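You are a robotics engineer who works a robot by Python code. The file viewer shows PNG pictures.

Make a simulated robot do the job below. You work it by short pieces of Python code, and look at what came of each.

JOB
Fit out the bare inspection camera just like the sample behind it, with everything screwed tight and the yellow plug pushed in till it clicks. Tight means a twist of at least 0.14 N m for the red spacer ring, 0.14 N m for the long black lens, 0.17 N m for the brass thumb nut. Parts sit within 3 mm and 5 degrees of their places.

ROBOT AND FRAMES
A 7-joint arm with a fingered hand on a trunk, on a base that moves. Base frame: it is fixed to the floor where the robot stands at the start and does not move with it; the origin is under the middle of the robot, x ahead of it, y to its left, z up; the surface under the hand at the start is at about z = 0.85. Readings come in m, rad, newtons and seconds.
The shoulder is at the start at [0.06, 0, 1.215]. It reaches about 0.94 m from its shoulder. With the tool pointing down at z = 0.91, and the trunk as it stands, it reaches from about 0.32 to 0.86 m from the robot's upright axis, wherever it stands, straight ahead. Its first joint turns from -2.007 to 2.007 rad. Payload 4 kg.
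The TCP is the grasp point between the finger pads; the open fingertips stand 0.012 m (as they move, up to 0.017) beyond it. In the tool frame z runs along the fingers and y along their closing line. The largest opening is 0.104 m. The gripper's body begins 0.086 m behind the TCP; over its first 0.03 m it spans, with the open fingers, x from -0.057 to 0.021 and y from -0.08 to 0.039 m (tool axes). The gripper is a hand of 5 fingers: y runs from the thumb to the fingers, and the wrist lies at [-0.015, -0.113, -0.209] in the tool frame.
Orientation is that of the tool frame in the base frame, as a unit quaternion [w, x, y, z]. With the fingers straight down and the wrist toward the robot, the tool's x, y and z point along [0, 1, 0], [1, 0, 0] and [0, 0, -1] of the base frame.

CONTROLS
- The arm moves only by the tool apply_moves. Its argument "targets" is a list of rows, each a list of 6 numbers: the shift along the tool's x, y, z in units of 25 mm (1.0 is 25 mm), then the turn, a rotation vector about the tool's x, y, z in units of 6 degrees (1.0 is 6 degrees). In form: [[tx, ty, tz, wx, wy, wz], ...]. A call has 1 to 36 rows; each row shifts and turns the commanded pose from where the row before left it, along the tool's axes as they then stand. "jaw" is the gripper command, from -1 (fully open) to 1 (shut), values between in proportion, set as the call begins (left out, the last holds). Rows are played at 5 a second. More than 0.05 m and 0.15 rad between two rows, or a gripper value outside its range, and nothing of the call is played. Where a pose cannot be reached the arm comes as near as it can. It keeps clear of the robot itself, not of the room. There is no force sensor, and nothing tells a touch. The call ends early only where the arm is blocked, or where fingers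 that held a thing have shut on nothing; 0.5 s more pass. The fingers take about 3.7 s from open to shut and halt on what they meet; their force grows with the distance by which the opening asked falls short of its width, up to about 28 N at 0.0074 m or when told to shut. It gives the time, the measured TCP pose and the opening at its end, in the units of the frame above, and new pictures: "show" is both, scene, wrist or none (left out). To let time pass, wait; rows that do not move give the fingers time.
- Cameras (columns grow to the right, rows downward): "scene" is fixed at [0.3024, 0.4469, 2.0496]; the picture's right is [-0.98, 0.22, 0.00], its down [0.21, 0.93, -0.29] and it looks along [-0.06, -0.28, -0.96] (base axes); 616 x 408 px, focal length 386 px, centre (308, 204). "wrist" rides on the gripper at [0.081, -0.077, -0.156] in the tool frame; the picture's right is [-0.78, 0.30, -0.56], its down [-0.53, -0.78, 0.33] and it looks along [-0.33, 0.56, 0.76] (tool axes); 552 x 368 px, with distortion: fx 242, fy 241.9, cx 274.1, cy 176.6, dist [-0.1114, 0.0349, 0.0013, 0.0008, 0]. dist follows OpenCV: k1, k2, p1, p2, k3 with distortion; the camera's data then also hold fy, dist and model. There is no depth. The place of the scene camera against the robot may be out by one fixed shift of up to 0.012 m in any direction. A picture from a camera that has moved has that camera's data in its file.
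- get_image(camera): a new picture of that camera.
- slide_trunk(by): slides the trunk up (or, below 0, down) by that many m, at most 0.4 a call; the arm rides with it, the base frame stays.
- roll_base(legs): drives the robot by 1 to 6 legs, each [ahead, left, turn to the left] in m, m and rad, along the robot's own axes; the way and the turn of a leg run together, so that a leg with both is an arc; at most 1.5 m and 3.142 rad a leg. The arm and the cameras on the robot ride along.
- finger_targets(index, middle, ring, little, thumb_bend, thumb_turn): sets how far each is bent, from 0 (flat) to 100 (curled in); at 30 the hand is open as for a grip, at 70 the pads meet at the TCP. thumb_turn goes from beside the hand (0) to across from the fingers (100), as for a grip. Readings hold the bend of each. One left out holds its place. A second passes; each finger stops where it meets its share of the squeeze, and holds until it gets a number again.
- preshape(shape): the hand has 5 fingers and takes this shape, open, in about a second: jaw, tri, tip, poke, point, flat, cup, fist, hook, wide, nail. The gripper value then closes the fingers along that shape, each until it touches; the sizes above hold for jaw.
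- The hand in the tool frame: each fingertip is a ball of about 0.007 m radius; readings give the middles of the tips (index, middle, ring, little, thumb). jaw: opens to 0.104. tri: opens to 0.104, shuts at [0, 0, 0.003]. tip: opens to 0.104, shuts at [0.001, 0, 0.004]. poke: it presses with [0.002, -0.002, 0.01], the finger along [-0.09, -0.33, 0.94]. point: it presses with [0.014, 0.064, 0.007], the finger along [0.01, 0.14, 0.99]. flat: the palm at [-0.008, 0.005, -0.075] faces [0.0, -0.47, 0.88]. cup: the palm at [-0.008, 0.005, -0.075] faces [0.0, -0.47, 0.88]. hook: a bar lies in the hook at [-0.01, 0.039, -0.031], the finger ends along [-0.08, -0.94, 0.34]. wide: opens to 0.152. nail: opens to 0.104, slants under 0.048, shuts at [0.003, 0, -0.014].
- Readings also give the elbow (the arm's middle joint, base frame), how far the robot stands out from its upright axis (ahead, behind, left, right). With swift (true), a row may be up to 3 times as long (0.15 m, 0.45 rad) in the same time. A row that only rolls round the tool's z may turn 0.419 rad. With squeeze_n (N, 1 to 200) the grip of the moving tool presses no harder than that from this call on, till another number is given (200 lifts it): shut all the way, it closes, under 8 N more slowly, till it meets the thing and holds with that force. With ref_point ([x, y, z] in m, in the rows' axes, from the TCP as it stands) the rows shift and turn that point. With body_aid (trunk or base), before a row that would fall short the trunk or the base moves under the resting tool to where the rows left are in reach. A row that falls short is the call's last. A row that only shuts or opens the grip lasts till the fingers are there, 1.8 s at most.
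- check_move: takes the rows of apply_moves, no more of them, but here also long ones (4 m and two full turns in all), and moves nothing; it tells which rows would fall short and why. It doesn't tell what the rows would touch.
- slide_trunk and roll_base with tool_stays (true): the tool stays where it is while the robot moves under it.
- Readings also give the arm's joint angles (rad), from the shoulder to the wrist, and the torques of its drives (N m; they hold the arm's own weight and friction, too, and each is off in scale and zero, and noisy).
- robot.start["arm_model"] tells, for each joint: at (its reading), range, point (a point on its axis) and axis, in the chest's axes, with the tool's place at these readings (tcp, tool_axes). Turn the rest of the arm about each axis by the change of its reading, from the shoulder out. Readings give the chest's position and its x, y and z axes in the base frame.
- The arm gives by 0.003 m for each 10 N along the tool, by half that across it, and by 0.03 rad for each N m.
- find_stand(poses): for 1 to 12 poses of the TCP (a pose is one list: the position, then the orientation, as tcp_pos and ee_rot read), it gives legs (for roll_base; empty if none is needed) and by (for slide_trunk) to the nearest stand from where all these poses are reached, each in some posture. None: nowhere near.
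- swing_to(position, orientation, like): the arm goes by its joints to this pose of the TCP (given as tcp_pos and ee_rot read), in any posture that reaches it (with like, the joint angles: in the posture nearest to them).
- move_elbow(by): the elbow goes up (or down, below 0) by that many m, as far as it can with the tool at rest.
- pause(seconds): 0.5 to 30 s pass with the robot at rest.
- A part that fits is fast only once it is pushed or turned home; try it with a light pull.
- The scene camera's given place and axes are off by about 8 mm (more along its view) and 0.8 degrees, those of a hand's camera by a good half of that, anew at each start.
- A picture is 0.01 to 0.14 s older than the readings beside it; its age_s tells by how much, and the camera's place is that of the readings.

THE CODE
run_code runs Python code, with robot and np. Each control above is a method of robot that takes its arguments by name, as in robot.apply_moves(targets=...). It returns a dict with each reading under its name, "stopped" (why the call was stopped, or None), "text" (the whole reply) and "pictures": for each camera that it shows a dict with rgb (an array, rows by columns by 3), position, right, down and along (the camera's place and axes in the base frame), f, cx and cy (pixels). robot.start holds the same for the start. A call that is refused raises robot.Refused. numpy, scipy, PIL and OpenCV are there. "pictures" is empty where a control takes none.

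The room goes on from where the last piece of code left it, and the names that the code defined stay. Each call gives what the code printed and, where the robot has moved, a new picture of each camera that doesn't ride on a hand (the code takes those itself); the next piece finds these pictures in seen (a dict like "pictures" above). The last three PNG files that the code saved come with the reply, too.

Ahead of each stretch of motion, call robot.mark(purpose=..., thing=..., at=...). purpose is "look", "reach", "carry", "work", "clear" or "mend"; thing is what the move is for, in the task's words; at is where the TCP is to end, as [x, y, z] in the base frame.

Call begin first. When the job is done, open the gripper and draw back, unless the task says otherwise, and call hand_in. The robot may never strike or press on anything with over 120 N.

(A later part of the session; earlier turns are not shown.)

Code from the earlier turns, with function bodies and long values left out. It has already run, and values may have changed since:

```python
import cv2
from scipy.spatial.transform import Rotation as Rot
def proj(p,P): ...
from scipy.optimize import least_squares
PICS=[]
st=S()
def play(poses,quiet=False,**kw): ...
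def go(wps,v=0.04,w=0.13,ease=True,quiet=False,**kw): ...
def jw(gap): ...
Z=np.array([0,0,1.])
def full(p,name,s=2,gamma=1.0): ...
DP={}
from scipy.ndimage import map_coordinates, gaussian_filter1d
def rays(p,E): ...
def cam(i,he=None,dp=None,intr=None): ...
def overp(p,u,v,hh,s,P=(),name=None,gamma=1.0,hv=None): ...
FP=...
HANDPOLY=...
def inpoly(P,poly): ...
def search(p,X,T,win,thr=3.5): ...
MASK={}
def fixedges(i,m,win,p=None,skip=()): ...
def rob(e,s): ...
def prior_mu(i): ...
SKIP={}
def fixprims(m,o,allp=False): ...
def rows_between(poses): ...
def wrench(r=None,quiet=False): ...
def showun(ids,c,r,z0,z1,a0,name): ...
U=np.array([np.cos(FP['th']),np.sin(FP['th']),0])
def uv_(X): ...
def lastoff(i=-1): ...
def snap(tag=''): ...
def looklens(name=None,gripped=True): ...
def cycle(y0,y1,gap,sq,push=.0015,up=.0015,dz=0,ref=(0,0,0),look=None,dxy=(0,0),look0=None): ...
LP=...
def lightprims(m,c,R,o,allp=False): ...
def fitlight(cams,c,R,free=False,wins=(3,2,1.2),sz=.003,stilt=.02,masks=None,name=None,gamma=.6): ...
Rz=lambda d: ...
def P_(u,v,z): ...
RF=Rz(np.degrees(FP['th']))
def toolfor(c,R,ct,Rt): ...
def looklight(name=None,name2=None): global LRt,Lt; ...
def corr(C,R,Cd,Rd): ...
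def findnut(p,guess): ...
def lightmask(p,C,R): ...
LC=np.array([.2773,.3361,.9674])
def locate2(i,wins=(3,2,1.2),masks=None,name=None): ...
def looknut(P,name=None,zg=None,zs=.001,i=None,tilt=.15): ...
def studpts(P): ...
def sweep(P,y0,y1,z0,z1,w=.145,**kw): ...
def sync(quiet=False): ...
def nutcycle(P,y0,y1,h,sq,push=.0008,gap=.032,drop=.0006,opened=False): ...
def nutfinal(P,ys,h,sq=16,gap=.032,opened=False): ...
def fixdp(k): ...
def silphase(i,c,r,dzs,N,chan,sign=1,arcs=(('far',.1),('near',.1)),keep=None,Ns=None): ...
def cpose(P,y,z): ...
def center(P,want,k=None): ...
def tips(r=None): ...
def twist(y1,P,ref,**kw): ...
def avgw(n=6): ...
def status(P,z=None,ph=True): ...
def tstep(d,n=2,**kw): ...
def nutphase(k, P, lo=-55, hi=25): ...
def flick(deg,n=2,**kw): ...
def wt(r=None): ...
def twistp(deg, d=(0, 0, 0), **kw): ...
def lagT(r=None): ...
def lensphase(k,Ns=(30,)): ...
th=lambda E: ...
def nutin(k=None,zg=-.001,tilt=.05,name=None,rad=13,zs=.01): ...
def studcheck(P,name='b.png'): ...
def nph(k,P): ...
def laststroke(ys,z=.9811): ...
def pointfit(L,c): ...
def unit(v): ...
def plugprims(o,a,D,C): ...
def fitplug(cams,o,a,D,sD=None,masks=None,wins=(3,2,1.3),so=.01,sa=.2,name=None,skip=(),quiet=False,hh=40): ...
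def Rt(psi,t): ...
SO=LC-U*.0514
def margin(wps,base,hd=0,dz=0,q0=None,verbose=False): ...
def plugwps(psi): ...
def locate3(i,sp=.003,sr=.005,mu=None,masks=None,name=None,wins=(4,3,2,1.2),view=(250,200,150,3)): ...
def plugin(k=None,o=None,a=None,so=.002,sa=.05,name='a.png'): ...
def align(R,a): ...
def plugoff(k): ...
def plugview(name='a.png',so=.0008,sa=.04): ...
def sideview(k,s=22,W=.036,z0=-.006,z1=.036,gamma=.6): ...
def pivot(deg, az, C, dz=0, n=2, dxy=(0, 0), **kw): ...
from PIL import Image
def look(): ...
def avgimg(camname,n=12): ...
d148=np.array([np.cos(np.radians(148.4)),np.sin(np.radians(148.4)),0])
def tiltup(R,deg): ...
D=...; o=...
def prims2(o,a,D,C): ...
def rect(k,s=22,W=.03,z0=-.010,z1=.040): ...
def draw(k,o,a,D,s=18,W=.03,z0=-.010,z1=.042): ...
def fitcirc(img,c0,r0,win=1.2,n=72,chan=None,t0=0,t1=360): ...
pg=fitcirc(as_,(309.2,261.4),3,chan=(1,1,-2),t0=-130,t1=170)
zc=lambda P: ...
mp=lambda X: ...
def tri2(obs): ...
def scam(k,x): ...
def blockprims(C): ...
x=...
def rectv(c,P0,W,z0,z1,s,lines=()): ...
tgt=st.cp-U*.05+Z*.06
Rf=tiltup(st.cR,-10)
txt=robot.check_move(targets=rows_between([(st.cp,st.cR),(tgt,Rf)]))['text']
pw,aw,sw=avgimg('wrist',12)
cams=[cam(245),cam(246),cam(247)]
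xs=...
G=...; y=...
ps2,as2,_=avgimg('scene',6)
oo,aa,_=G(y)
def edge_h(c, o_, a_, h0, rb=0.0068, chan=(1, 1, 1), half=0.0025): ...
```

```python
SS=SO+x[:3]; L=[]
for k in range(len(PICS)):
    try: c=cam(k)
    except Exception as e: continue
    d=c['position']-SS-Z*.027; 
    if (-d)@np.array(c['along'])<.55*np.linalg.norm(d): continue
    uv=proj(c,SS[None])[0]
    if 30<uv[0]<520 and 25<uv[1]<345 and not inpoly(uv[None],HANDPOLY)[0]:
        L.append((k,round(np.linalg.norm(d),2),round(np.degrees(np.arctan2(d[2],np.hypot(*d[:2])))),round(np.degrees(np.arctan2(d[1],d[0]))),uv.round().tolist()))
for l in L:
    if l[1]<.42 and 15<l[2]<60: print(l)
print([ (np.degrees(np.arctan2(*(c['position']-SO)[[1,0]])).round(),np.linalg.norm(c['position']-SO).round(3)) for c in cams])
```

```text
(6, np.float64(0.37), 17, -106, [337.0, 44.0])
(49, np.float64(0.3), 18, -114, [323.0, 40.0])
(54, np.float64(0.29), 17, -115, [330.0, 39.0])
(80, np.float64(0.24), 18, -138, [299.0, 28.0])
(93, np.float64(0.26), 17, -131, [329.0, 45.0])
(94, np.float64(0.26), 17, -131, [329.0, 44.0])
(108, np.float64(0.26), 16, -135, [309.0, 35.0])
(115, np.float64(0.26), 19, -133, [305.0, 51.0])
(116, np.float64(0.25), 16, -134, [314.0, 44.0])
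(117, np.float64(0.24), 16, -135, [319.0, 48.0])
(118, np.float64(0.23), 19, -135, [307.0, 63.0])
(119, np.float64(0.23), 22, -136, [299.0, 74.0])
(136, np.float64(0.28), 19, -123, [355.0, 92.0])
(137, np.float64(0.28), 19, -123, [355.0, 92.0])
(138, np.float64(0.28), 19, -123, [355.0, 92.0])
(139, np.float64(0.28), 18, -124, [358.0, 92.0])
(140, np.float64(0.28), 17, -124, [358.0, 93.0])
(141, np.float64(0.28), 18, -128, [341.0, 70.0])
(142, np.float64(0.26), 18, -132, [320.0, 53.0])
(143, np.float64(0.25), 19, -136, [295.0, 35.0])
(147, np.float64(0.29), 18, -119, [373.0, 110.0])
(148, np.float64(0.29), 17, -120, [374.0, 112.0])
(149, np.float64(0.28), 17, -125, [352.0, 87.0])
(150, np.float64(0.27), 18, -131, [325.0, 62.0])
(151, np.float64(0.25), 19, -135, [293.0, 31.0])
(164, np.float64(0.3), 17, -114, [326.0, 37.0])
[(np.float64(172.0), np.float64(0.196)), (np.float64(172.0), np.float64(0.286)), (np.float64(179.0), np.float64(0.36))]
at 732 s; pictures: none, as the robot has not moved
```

```python
def locs(k,x0):
    y=x0.copy()
    for win in (4,2.5,1.5,1.0):
        c=scam(k,y); above=c['position'][2]>LC[2]+.02; ob=[]
        pr={n:v for n,v in fixprims(FP,c['position']).items() if n[:2] in ('pL','pR')}
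        lp=lightprims(LP,LC,RF,c['position'])[0]; pr.update({n:lp[n] for n in (('wo','bo','eL','eR') if above else ('bo',))})
        pp=plugprims(SO,Z,D,c['position']); pr.update({n:pp[n] for n in ('body1','body-1')})
        for n,(X,T) in pr.items():
            E,N,ok=search(c,X,T,win); ok&=~inpoly(E,HANDPOLY); ob.append((X[ok],E[ok],N[ok]))
        X,E,N=[np.vstack(t) for t in zip(*ob)]
        f=lambda z:np.sum((proj(scam(k,np.r_[z,x0[3]]),X)-E)*N,1)
        s=least_squares(lambda z:np.r_[rob(f(z),win/3)/.6,(z-x0[:3])/.002],y[:3],x_scale=1e-3); y=np.r_[s.x,x0[3]]
    return y,np.median(abs(f(y[:3])))
def corner_h(c,o_,r=.0057):
    # height of the shoulder's outline at both sides (does not depend on the view's elevation much)
    v=unit((c['position']-o_)*[1,1,0]); w=np.cross(Z,v); hs=np.arange(.024,.033,.00005); out=[]
    for sg in (1,-1):
        uv=proj(c,o_+np.outer(hs,Z)+sg*r*w).astype(np.float32); pr=cv2.remap(c['rgb'].astype(np.float32),uv[None,:,0],uv[None,:,1],cv2.INTER_CUBIC)[0]
        out.append(hs[np.linalg.norm(gaussian_filter1d(pr,8,axis=0,order=1,mode='nearest'),axis=1).argmax()]*1e3)
    return np.mean(out)
rows=[]
for k in [49,54,93,94,115,116,117,118,119,136,139,141,142,147,149,150,246,247]+list(range(228,246,2))+[245]:
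    y_,mad=locs(k,x); c=scam(k,y_); h,t=edge_h(c,SO,Z.astype(float),.0265); h2,t2=edge_h(c,SO,Z.astype(float),.009,chan=(1,1,-2)); rows.append((k,t,h,h2,mad,*((y_-x)[:3]*1e3)))
rows=np.array(rows); print(rows.round(2))
g=rows[:,4]<.25
print('shoulder',np.polyfit(rows[g,1],rows[g,2],1),'collar',np.polyfit(rows[g,1],rows[g,3],1),'diff',np.polyfit(rows[g,1],rows[g,2]-rows[g,3],1))
Image.fromarray(np.hstack([rectv(c,SO,.03,-.01,.04,14,(0,9,26.5)) for c in (scam(119,locs(119,x)[0]),cam(246),scam(245,locs(245,x)[0]),cam(245))])).save('c.png')
```

```text
[[ 49.     0.33  26.     8.45   0.14  -0.76  -0.06   0.58]
 [ 54.     0.31  26.1    8.4    0.14  -0.68  -0.05   0.03]
 [ 93.     0.31  26.1    8.45   0.17  -0.32  -0.45  -0.07]
 [ 94.     0.31  26.15   8.6    0.14  -0.25  -0.39  -0.21]
 [115.     0.35  26.05   8.5    0.13  -0.67  -0.23   0.13]
 [116.     0.31  26.1    8.6    0.14  -0.26  -0.35  -0.11]
 [117.     0.31  26.1    8.5    0.14  -0.42  -0.4    0.15]
 [118.     0.35  26.05   8.55   0.13  -0.24  -0.6    0.15]
 [119.     0.43  26.15   8.6    0.15  -0.38  -0.68   0.26]
 [136.     0.35  26.1    8.65   0.13  -0.54  -0.09  -0.27]
 [139.     0.33  26.05   8.55   0.14  -0.62  -0.26  -0.01]
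 [141.     0.33  26.15   8.6    0.14  -0.57  -0.23  -0.08]
 [142.     0.35  26.2    8.5    0.13  -0.49  -0.19  -0.  ]
 [147.     0.34  26.1    8.55   0.14  -1.02  -0.42   0.53]
 [149.     0.32  26.05   8.7    0.14  -0.55  -0.31  -0.03]
 [150.     0.34  26.2    8.75   0.13  -0.37  -0.19  -0.24]
 [246.     0.12  26.6    8.45   0.18  -0.23   0.04   0.17]
 [247.     0.33  26.05   9.5    0.15  -0.12   0.12   0.34]
 [228.    -0.3   28.7   10.9    0.15  -2.84   0.8   -0.58]
 [230.    -0.3   28.7   11.     0.1   -0.58   0.6   -1.99]
 [232.    -0.29  28.65  10.9    0.09  -1.49   0.91  -1.3 ]
 [234.    -0.31  28.7   11.     0.11  -0.5    0.5   -2.03]
 [236.    -0.29  28.6   10.9    0.09  -1.15   0.37  -1.75]
 [238.    -0.3   26.25   8.75   0.07  -0.5   -0.01   0.08]
 [240.    -0.31  26.     8.75   0.08   0.11  -0.76  -1.16]
 [242.    -0.29  28.65  10.95   0.1   -1.2    0.33  -1.82]
 [244.    -0.3   26.15   8.75   0.07  -0.19  -0.25  -0.26]
 [245.    -0.3   26.15   8.8    0.05  -0.49  -0.48  -0.51]]
shoulder [-2.4251 26.9183] collar [-2.2781  9.3588] diff [-0.147  17.5595]
at 732 s; pictures: c.png
```

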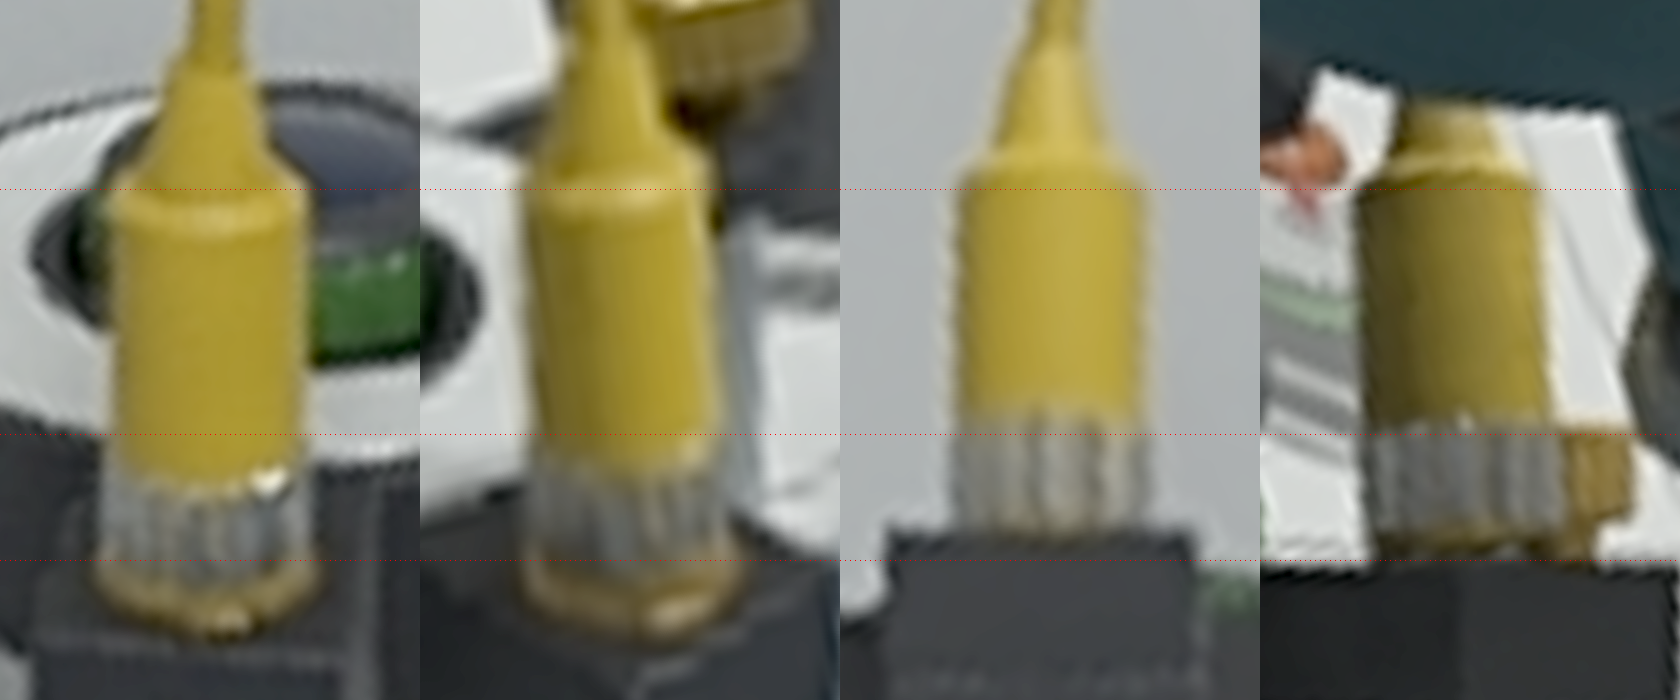

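```python
sync(True)
Rg0=PICS[245]['cR']; Rg=Rot.from_rotvec(-d148*np.radians(5.5)).as_matrix()@Rg0; print(Rg[:,1])
mid=np.array([.0003,-.0018,.0032]); loc=SO+[.0005,.0007,.016]-Rg@mid; tgt=loc+[.0010,0,.0005]; print(loc,tgt)
W=[(tgt+d148*.035+Z*.018,tiltup(Rg,-5)),(tgt,Rg)]
txt=robot.check_move(targets=rows_between([(st.cp,st.cR)]+W))['text']; print(txt)
def plugstate(k):
    c=cam(k); h,t=edge_h(c,SO,Z.astype(float),.0268); print('  near rim h %.2f (flush 26.1)'%h); return h
for k in (231,234,235,236,238,239,241,243,244,245): print(k,end=''); plugstate(k)
if txt.startswith('every row') and Rg[2,1]>.1:
    robot.mark(purpose="mend",thing="yellow plug",at=tgt.tolist())
    go(W,v=.011,w=.08,jaw=jw(.026),squeeze_n=18)
    k=look(); plugstate(k); ks=[245,k]
    Image.fromarray(np.hstack([sideview(j,s=17) for j in ks])).save('c.png')
```

```text
[0.5194 0.8417 0.1479]
[0.2344 0.3098 0.9851] [0.2354 0.3098 0.9856]
every row is in reach
fingertips at the last pose, as now bent (base frame): [[0.267, 0.356, 0.993], [0.197, 0.326, 1.01], [0.193, 0.32, 1.028], [0.189, 0.319, 1.041], [0.206, 0.258, 0.976]]
231  near rim h 25.90 (flush 26.1)
234  near rim h 25.85 (flush 26.1)
235  near rim h 26.80 (flush 26.1)
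236  near rim h 27.10 (flush 26.1)
238  near rim h 26.70 (flush 26.1)
239  near rim h 26.55 (flush 26.1)
241  near rim h 26.60 (flush 26.1)
243  near rim h 27.15 (flush 26.1)
244  near rim h 26.90 (flush 26.1)
245  near rim h 26.80 (flush 26.1)
t 736.6 p [0.2353 0.3101 0.9839] yaw 58.4 dp(mm) [-0.1  0.3 -1.7] dR(mrad) [ 1.3 -0.1  2. ] gap 0.0264 bend [60.0, 93.0, 95.0, 96.0, 60.0, 100.0] tq [0.28, -18.79, 0.49, -3.43, -0.64, -1.31, 0.1] 
  tips [[-1.2, 20.0, 3.8], [-7.5, -2.9, -47.4], [-0.1, -21.4, 3.2]] F(tool) [-0.9 -0.8  1. ] M(tool) [-0.35  0.02 -0.05]
  t 736.6 F [ 0.6 -1.4  0.3] M [ 0.06 -0.07  0.34] sd [0.91 1.14 0.74 0.09 0.14 0.27]
pic 248 plug
loc 248 [0.2376 0.3109 0.9848] -cmd [ 2.3  1.1 -0.8] +- [0.4 0.2 0.1] rot [ 9.5 16.7  3.2] n 202 mad 0.28
tips rel socket (mm) [[16.0, 19.4, 20.0], [-6.3, -14.8, 13.1]] mid [ 4.8  2.3 16.6]
  near rim h 26.15 (flush 26.1)
at 737 s; pictures: scene, c.png
```

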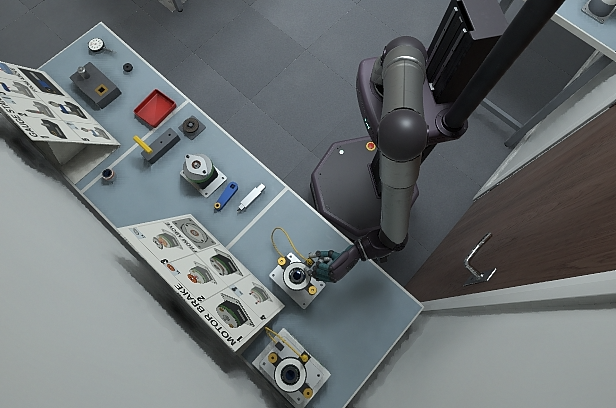

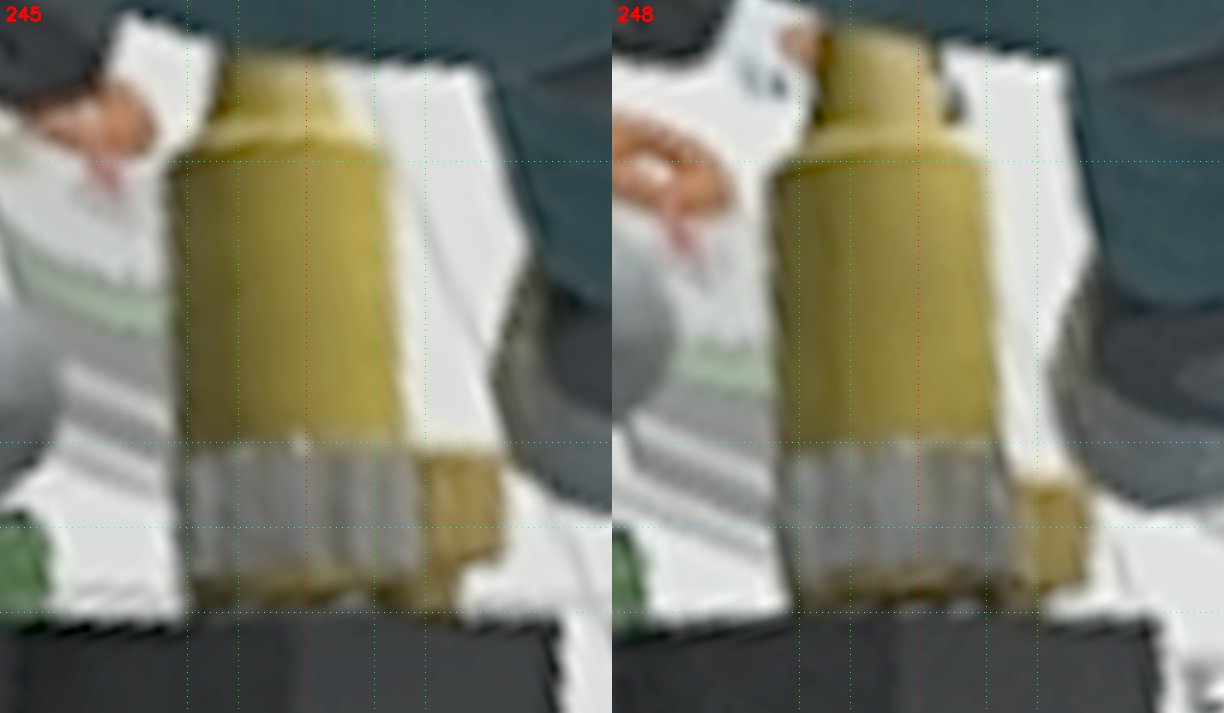

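```python
def lowprims(C):
    lp=lightprims(LP,LC,RF,C)[0]; out={'bo':lp['bo']}; u,v,z=RF.T
    def seg(n,A,B,k,m0=.12): t=np.linspace(m0,1-m0,k)[:,None]; out[n]=(A+(B-A)*t,np.tile(unit(B-A),(k,1)))
    def arc(n,cc,r,a0,a1,k):
        b=np.arctan2(*(C-cc)[[1,0]]); t=b+np.radians(np.linspace(a0,a1,k)); out[n]=(cc+r*np.c_[np.cos(t),np.sin(t),0*t],np.c_[-np.sin(t),np.cos(t),0*t])
    arc('to',LC+Z*LP['ze'],LP['ro'],-40,25,14); e=LC+v*LP['d']+Z*LP['ze']; arc('eb',e-Z*LP['te'],LP['we'],-80,30,8); arc('et',e,LP['we'],-80,30,8)
    A=LC-u*BL[0]+v*BL[1]+Z*LP['ze']; B=A-2*v*BL[1]; seg('bt',A,B,10); seg('bv',B,B-Z*.018,8); seg('bn',A,A-Z*.018,6)
    return out
BL=[.0625,.011]
def locate4(i,sp=.002,sr=.006,mu=None,name=None):
    mu=prior_mu(i) if mu is None else mu; x=mu.copy(); sig=np.array([sp]*3+[sr]*3); SKIP[i]=('mi','mo','sh','sL','sR','st'); MASK[i]=[HANDPOLY]+lightmask(cam(i,dp=x),LC,RF)
    x=DP[i].copy()
    for win in (3,2,1.2,1.):
        c=cam(i,dp=x); ed=fixedges(i,FP,win,c,SKIP[i]); pr=fixprims(FP,c['position'],True); Xs=[pr[n][0][e[2]] for n,e in ed.items()]; Es=[e[0] for e in ed.values()]; Ns=[e[1] for e in ed.values()]; nm=list(ed)
        for n,(X,T) in lowprims(c['position']).items():
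            E,N,ok=search(c,X,T,win); Xs.append(X[ok]);Es.append(E[ok]);Ns.append(N[ok]); nm.append(n)
        X,E,N=map(np.vstack,(Xs,Es,Ns))
        s=least_squares(lambda y:np.r_[rob(np.sum((proj(cam(i,dp=y),X)-E)*N,1),win/3)/.6,(y-mu)/sig],x,x_scale=1e-3); x=s.x
    DP[i]=x; c=cam(i); print('loc4',i,c['tp'],'-cmd',((c['tp']-PICS[i]['cp'])*1e3).round(1),'rot',(Rot.from_matrix(c['tR']@PICS[i]['cR'].T).as_rotvec()*1e3).round(1),'n',len(X),'mad %.2f'%(np.median(abs(s.fun[:-6]))*.6))
    if name:
        overp(c,230,180,120,4,[X,c['position']+rays(c,E)],name,.7)
        print({n:round(float(np.median(np.sum((proj(c,a_)-b_)*n_,1))),2) for n,a_,b_,n_ in zip(nm,Xs,Es,Ns) if len(a_)})
    return c
for k in (231,234,237,244,245): locate4(k); plugstate(k)
c=locate4(248,name='a.png'); plugstate(248)
T=c['tp']+np.array(st.r['fingertips'])@c['tR'].T; print('mid',((T[[0,4]].mean(0)-SO)*1e3).round(1))
Image.fromarray(np.hstack([sideview(j,s=14) for j in (234,245,248)])).save('c.png')
```

```text
loc4 231 [0.2292 0.3123 0.9823] -cmd [-2.3  1.1  6. ] rot [13.7 -7.4  9.8] n 173 mad 0.15
  near rim h 25.85 (flush 26.1)
loc4 234 [0.229  0.3136 0.9812] -cmd [-1.8  1.7  4.5] rot [11.2 -6.8  9. ] n 173 mad 0.15
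  near rim h 25.90 (flush 26.1)
loc4 237 [0.2344 0.3082 0.9872] -cmd [-0.5  0.2 -0.3] rot [10.3  0.1  9.5] n 171 mad 0.17
  near rim h 26.65 (flush 26.1)
loc4 244 [0.2328 0.3097 0.983 ] -cmd [-0.7  0.5 -0.5] rot [11.4 -2.   7.6] n 172 mad 0.15
  near rim h 26.60 (flush 26.1)
loc4 245 [0.2324 0.31   0.9819] -cmd [-0.9  1.2 -1.9] rot [ 9.9 -1.5  8.4] n 172 mad 0.18
  near rim h 26.60 (flush 26.1)
loc4 248 [0.2348 0.3102 0.9848] -cmd [-0.5  0.4 -0.9] rot [12.7 -0.6  9.8] n 169 mad 0.18
{'cbf': -0.03, 'plb': -0.15, 'ctb': -0.23, 'cbl': 0.08, 'plr': 0.94, 'ctr': 0.05, 'pL1': -0.12, 'pL-1': -0.02, 'pbL': -0.21, 'pR1': 0.03, 'pR-1': 0.13, 'pbR': -0.0, 'bo': 0.0, 'to': -0.11, 'eb': 0.7, 'et': -0.15, 'bt': -0.04, 'bv': 0.19, 'bn': -0.14}
  near rim h 26.45 (flush 26.1)
mid [ 2.1  1.6 16.5]
at 737 s; pictures: a.png, c.png
```

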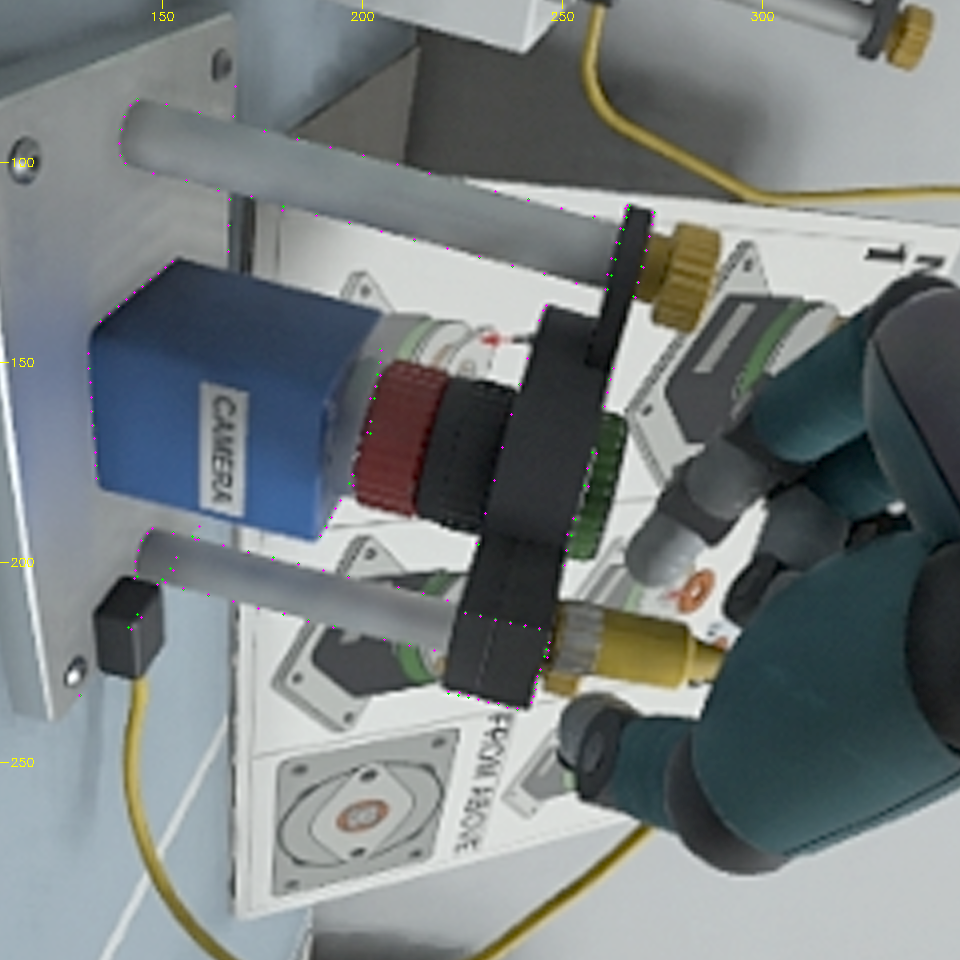

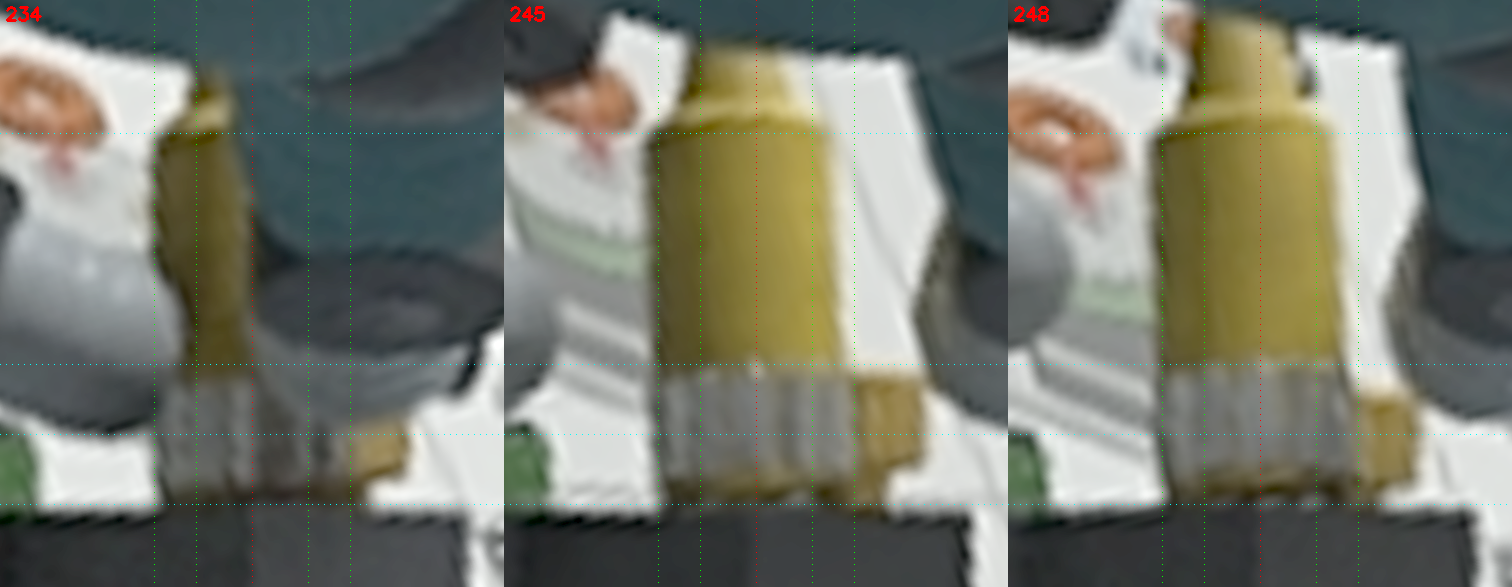

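```python
def look():
    wt(); wrench(); k=snap('plug'); c=locate4(k,sp=.003)
    T=c['tp']+np.array(st.r['fingertips'])@c['tR'].T
    print('tips rel socket (mm)',((T-SO)*1e3).round(1)[[0,4]].tolist(),'mid',((T[[0,4]].mean(0)-SO)*1e3).round(1)); plugstate(k); return k
robot.mark(purpose="work",thing="yellow plug",at=[0.2325,0.3092,0.982])
play([(st.cp+[-.0013,.0003,0],st.cR)]*4,jaw=1,squeeze_n=18); wt(); wrench()
if .004<st.r['finger_gap']<.011:
    go([(st.cp+[-.0023,-.0018,-.0085],st.cR)],v=.0017,ease=False)
ks.append(look())
Image.fromarray(np.hstack([sideview(j,s=14) for j in (234,248,ks[-1])])).save('c.png')
```

```text
t 737.9 p [0.234  0.3096 0.9861] yaw 58.4 dp(mm) [-0.1 -0.5  0.5] dR(mrad) [-0.3  0.5  0.9] gap 0.0099 bend [69.0, 95.0, 97.0, 98.0, 65.0, 100.0] tq [-0.26, -19.4, 1.19, -3.92, -0.82, -1.36, 0.1] 
  tips [[1.0, 9.3, 4.3], [-8.3, -3.2, -49.8], [-0.9, -13.9, 2.7]] F(tool) [-1.1 -0.1 -0.7] M(tool) [-0.21 -0.01 -0.04]
  t 737.9 F [-0.3 -0.2  1.2] M [ 0.01 -0.05  0.21] sd [0.91 1.14 0.74 0.09 0.14 0.27]
t 739.5 p [0.2318 0.3091 0.9823] yaw 58.4 dp(mm) [0.  0.8 5.2] dR(mrad) [ 2.  -7.7  1. ] gap 0.008 bend [67.0, 100.0, 100.0, 100.0, 66.0, 100.0] tq [-1.13, -12.66, 2.82, -1.61, 0.46, 1.38, 0.44] 
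  tips [[1.2, 10.1, 4.0], [-7.3, -1.7, -59.0], [-2.6, -11.9, 2.1]] F(tool) [11.3 -2.   2.5] M(tool) [ 0.08 -0.1  -0.02]
  t 739.5 F [ -1.7   0.7 -11.6] M [-0.09 -0.05 -0.08] sd [0.9  1.14 0.73 0.09 0.14 0.27]
pic 249 plug
loc4 249 [0.2312 0.3096 0.9821] -cmd [-0.6  1.3  4.9] rot [15.2 -8.6 10.4] n 174 mad 0.16
tips rel socket (mm) [[3.9, 10.6, 13.8], [-8.0, -8.4, 14.3]] mid [-2.1  1.1 14. ]
  near rim h 26.40 (flush 26.1)
at 739 s; pictures: scene, c.png
```

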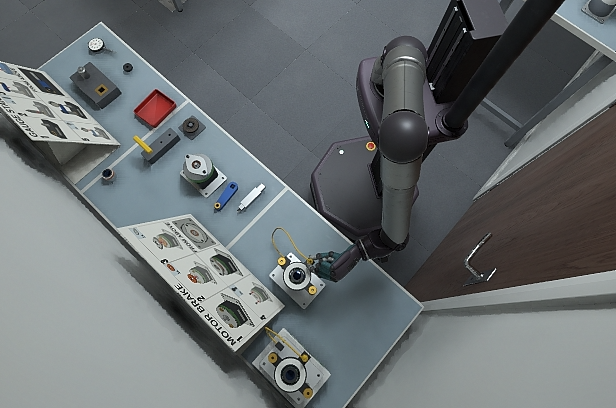

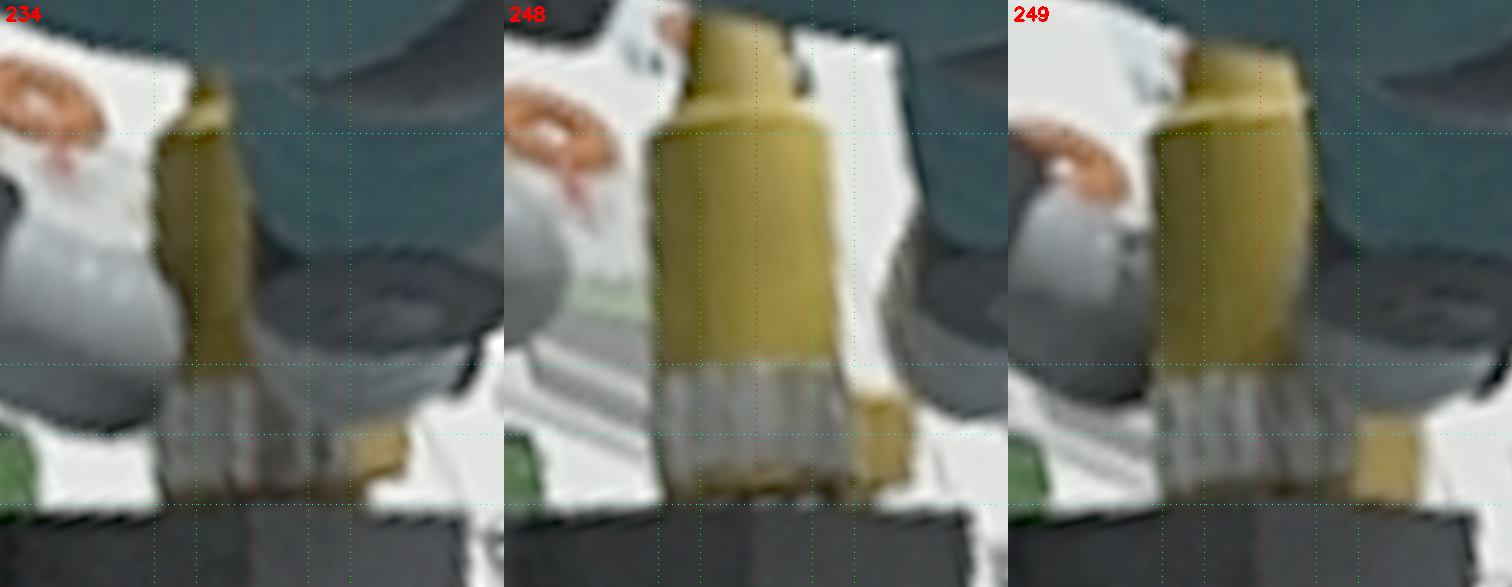

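```python
go([(st.cp+[-.0005,-.0020,-.0013],st.cR)],v=.0012,ease=False)
ks.append(look())
Image.fromarray(np.hstack([sideview(j,s=14) for j in (234,ks[-2],ks[-1])])).save('c.png')
```

```text
t 740.5 p [0.2297 0.3078 0.981 ] yaw 58.5 dp(mm) [-1.6  1.5  5.2] dR(mrad) [  5.5 -11.6   1.3] gap 0.008 bend [66.0, 100.0, 100.0, 100.0, 66.0, 100.0] tq [-0.58, -11.35, 2.95, -0.31, 1.02, 1.81, 0.44] 
  tips [[1.0, 10.6, 4.7], [-7.3, -1.7, -59.0], [-2.4, -11.1, 2.5]] F(tool) [12.7 -4.3  3.8] M(tool) [ 0.03 -0.05 -0.08]
  t 740.5 F [ -2.1  -1.2 -13.7] M [-0.1   0.   -0.01] sd [0.91 1.14 0.74 0.09 0.14 0.27]
pic 250 plug
loc4 250 [0.2305 0.3082 0.9809] -cmd [-0.8  1.9  5. ] rot [ 13.  -10.2  10. ] n 175 mad 0.16
tips rel socket (mm) [[4.1, 9.2, 12.6], [-8.0, -9.3, 12.9]] mid [-2.  -0.1 12.7]
  near rim h 26.10 (flush 26.1)
at 741 s; pictures: scene, c.png
```

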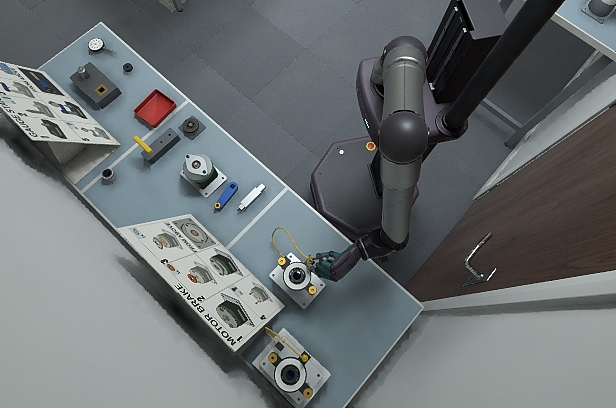

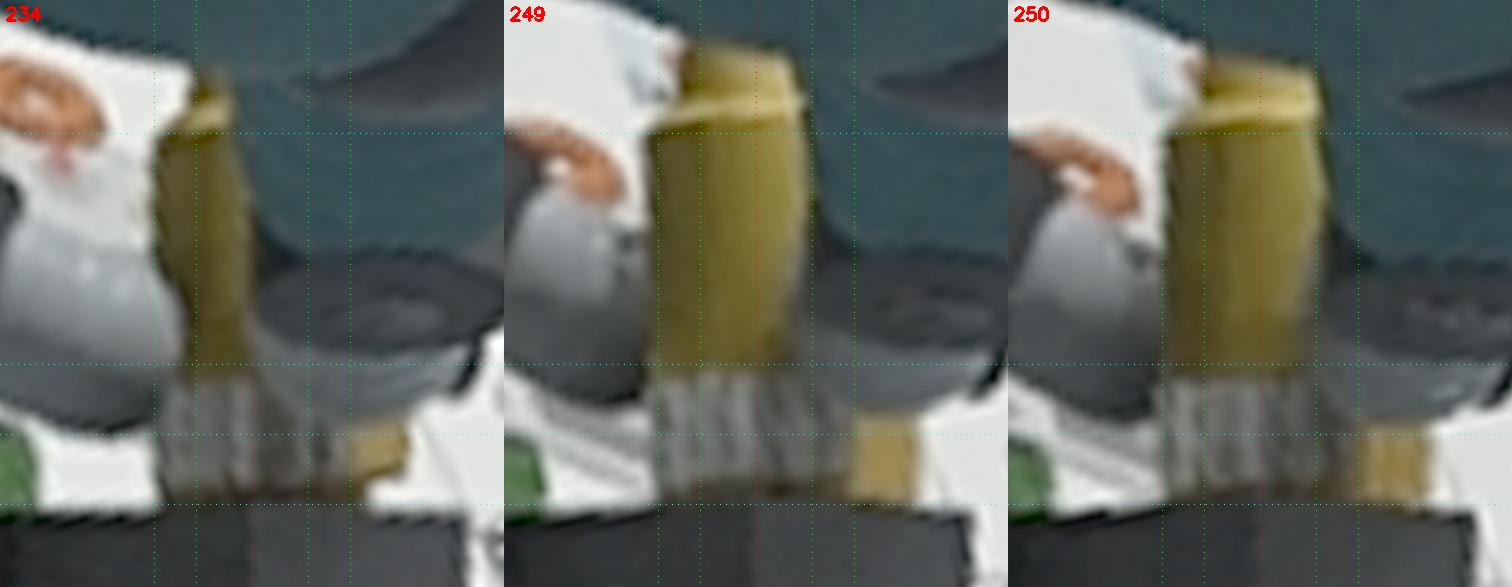

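```python
robot.mark(purpose="clear",thing="yellow plug",at=[0.2312,0.3082,0.982])
go([(np.array([0.2316,0.3076,0.9795]),st.cR)],v=.002,ease=False,jaw=1,squeeze_n=7); wt(); wrench()
play([(np.array([0.2317,0.3079,z]),st.cR) for z in (.9802,.981,.982,.983)],jaw=jw(.028))
ks.append(look())
Image.fromarray(np.hstack([sideview(j,s=14) for j in (248,ks[-2],ks[-1])])).save('c.png')
```

```text
t 741.5 p [0.2323 0.3085 0.9817] yaw 58.5 dp(mm) [0.7 0.9 2.2] dR(mrad) [ 0.  -4.3  1.8] gap 0.0086 bend [66.0, 100.0, 100.0, 100.0, 66.0, 100.0] tq [-0.84, -15.54, 2.16, -2.01, 0.06, 0.19, 0.33] 
  tips [[1.0, 10.6, 4.7], [-7.3, -1.7, -59.0], [0.1, -12.6, 3.5]] F(tool) [ 5.7 -2.4  0.9] M(tool) [-0.12 -0.   -0.01]
  t 741.5 F [-1.9 -0.6 -5.9] M [ 0.02 -0.03  0.11] sd [0.91 1.14 0.74 0.09 0.14 0.27]
t 743.6 p [0.2317 0.3069 0.9827] yaw 58.4 dp(mm) [ 0.  -1.  -0.3] dR(mrad) [-2.8  2.3  1.9] gap 0.0311 bend [59.0, 93.0, 95.0, 96.0, 58.0, 100.0] tq [-0.29, -19.73, 1.23, -3.63, -0.48, -1.3, 0.01] 
  tips [[-0.2, 21.5, 3.8], [-9.2, -4.8, -48.1], [0.5, -21.5, 2.4]] F(tool) [-1.2 -0.8 -1.2] M(tool) [ 0.02 -0.02 -0.13]
  t 743.6 F [-1.1 -0.6  1.4] M [-0.12  0.05  0.03] sd [0.91 1.13 0.74 0.09 0.14 0.27]
pic 251 plug
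loc4 251 [0.2308 0.3073 0.9829] -cmd [-0.9 -0.6 -0.1] rot [8.3 1.2 9.3] n 173 mad 0.15
tips rel socket (mm) [[9.5, 17.5, 17.6], [-13.9, -18.0, 10.8]] mid [-2.2 -0.2 14.2]
  near rim h 26.05 (flush 26.1)
at 744 s; pictures: scene, c.png
```

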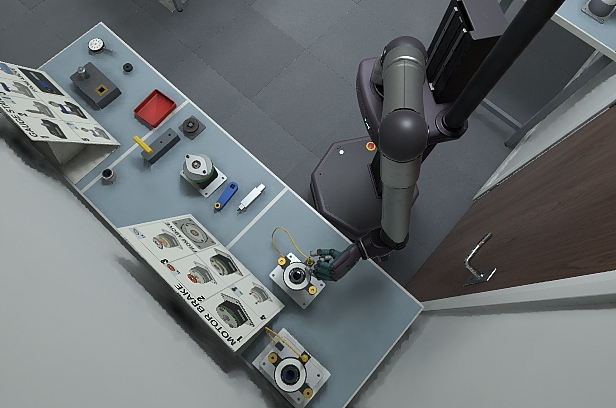

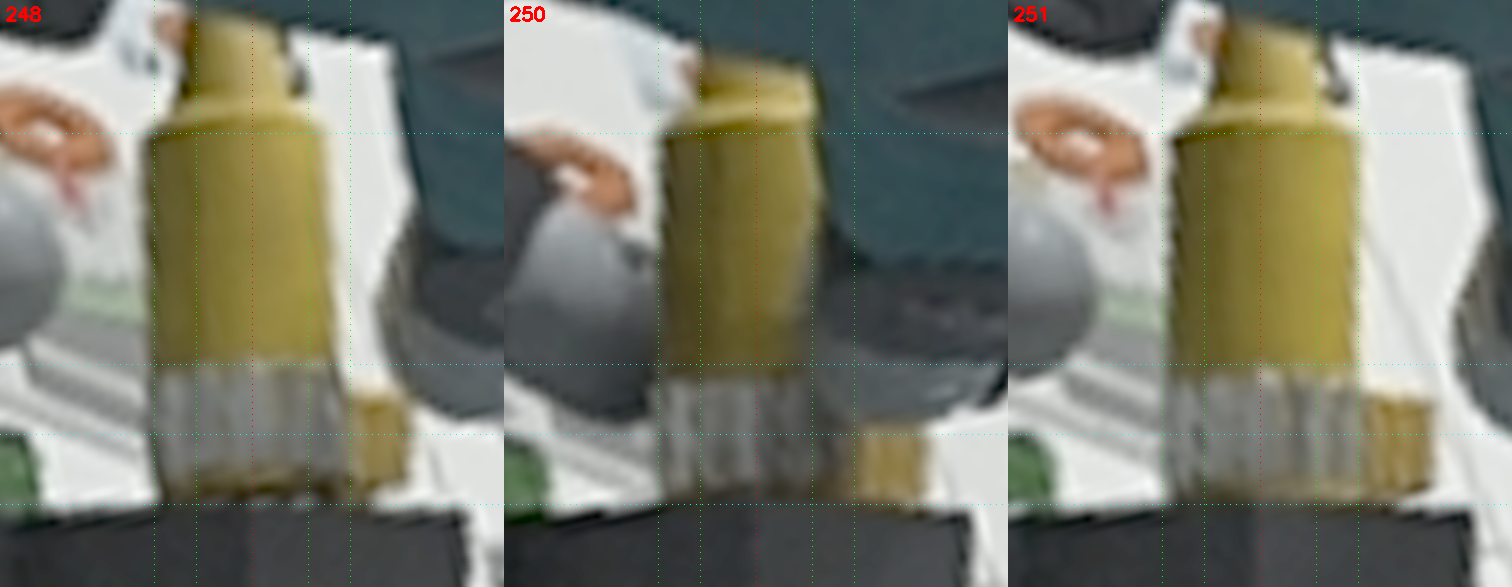

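```python
fin=np.array([0.145,0.302,1.10]); W=[(st.cp+d148*.035+Z*.018,tiltup(st.cR,-5)),(fin,tiltup(Rg0,-28))]
txt=robot.check_move(targets=rows_between([(st.cp,st.cR)]+W))['text']; print(txt)
if txt.startswith('every row'):
    robot.mark(purpose="clear",thing="inspection camera",at=fin.tolist())
    go(W,v=.013,w=.08,jaw=-1,squeeze_n=200)
    k=snap('final'); pw,aw,sw=avgimg('wrist',8); PICS[k]['rgb']=aw.round().astype(np.uint8); c=locate3(k,sp=.003,sr=.008); full(PICS[k],'b.png')
    R_=np.array([edge_h(cam(j),SO,Z.astype(float),.0265) for j in (251,k)]); print(R_.round(2),'offset away, h',np.polyfit(R_[:,1],R_[:,0],1))
    o3,a3,_=fitplug([cam(251),cam(k)],SO,Z.astype(float),D,so=.0005,sa=.2,skip=('pin1','pin-1','tip','front')); print('lean',np.degrees(np.arccos(a3[2])))
    Image.fromarray(np.hstack([draw(j,SO,Z,D) for j in (251,k)])).save('c.png')
```

```text
every row is in reach
fingertips at the last pose, as now bent (base frame): [[0.158, 0.318, 1.098], [0.121, 0.31, 1.143], [0.125, 0.302, 1.158], [0.128, 0.299, 1.171], [0.134, 0.283, 1.097]]
t 746.9 p [0.1451 0.3025 1.101 ] yaw 56.8 dp(mm) [0.1 0.5 1. ] dR(mrad) [-7.8 -5.  -2.6] gap 0.0976 bend [30.0, 93.0, 95.0, 96.0, 35.0, 97.0] tq [-0.15, -14.35, 2.27, -5.49, -0.66, -0.73, 0.03] 
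pic 252 final
loc 252 [0.1447 0.3017 1.1003] -cmd [-0.3 -0.3  0.3] +- [0.8 0.7 0.5] rot [ 0.3 -3.1  1.3] n 222 mad 0.15
[[26.05 -0.19]
 [25.9   0.65]] offset away, h [-0.1784 26.0162]
plug o [0.2353 0.3063 0.9673] +- [0.4 0.3 0.2] a [-0.072 -0.007  0.997] +- [0.035 0.02 ] D [ 3.7  9.   6.8 26.1  8.3  4.6  3.  36.5] mad 0.14 70
lean 4.172812279679485
at 750 s; pictures: scene, b.png, c.png
```

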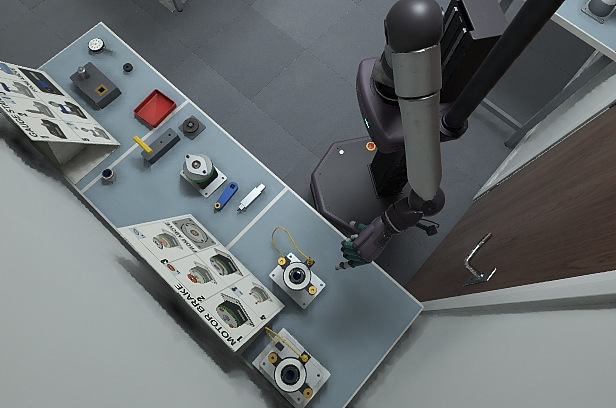

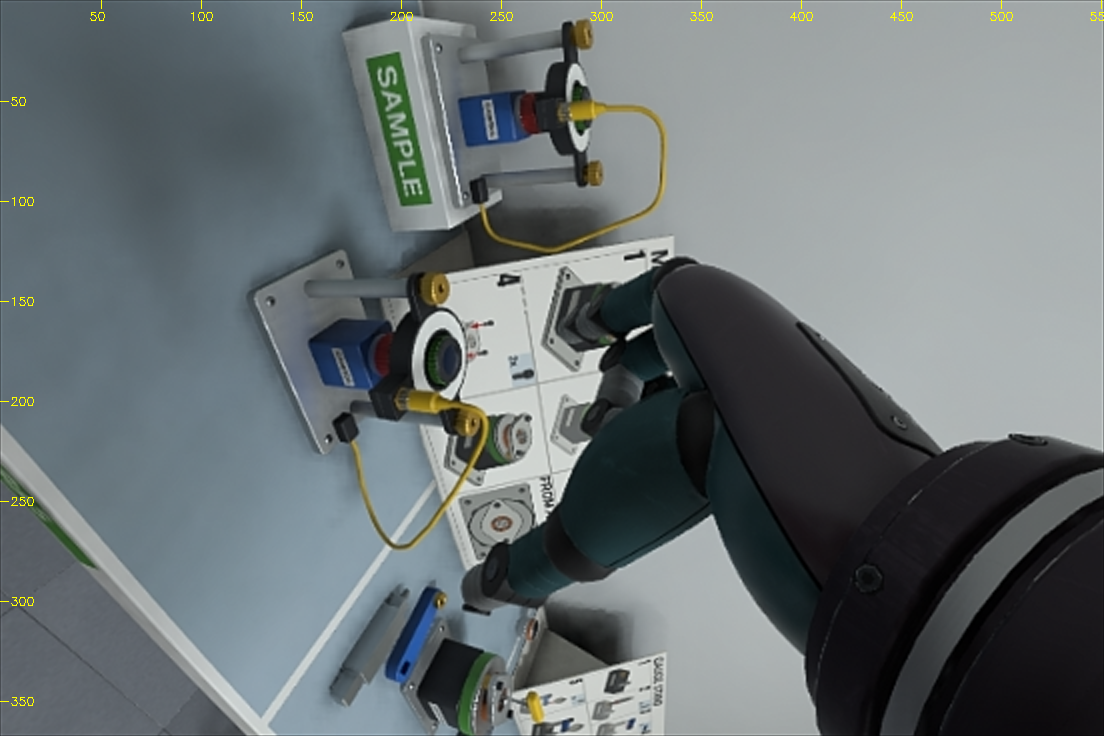

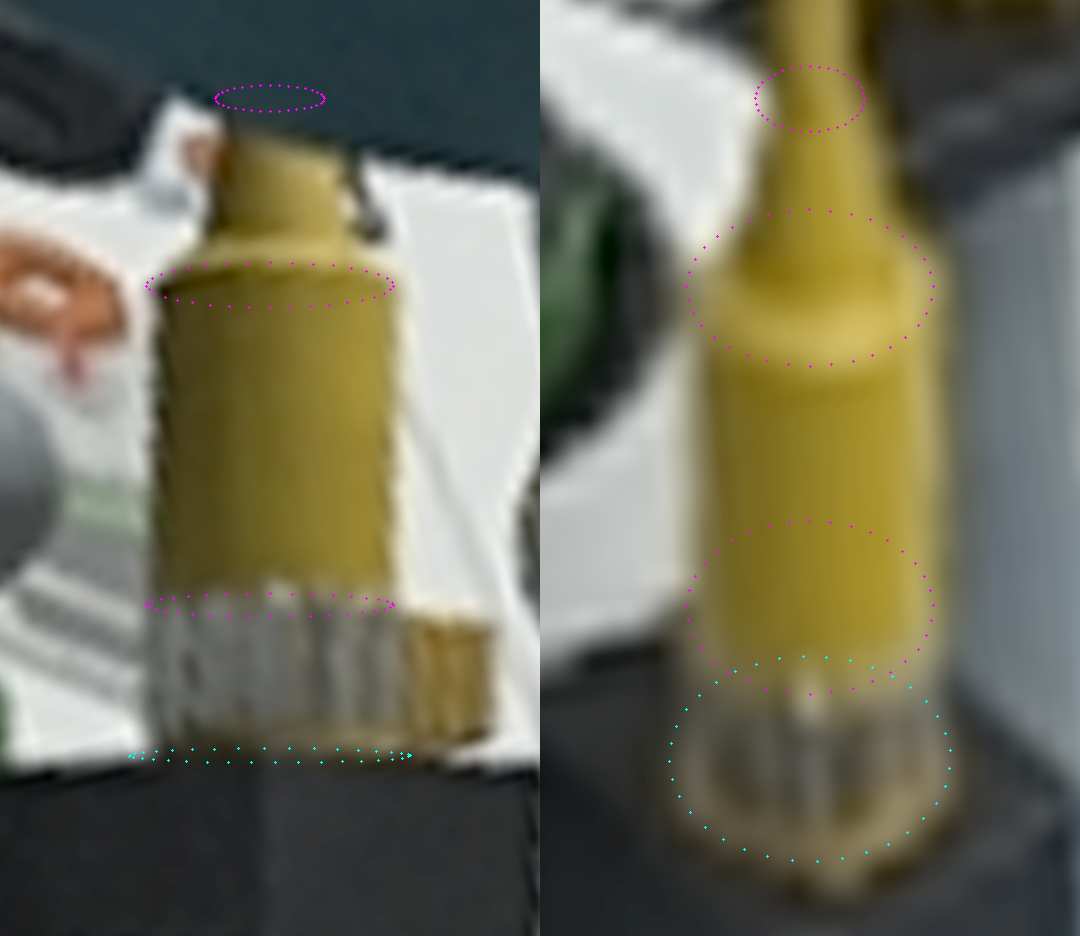

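Request:
hand_in()

```text
Handed in.
```

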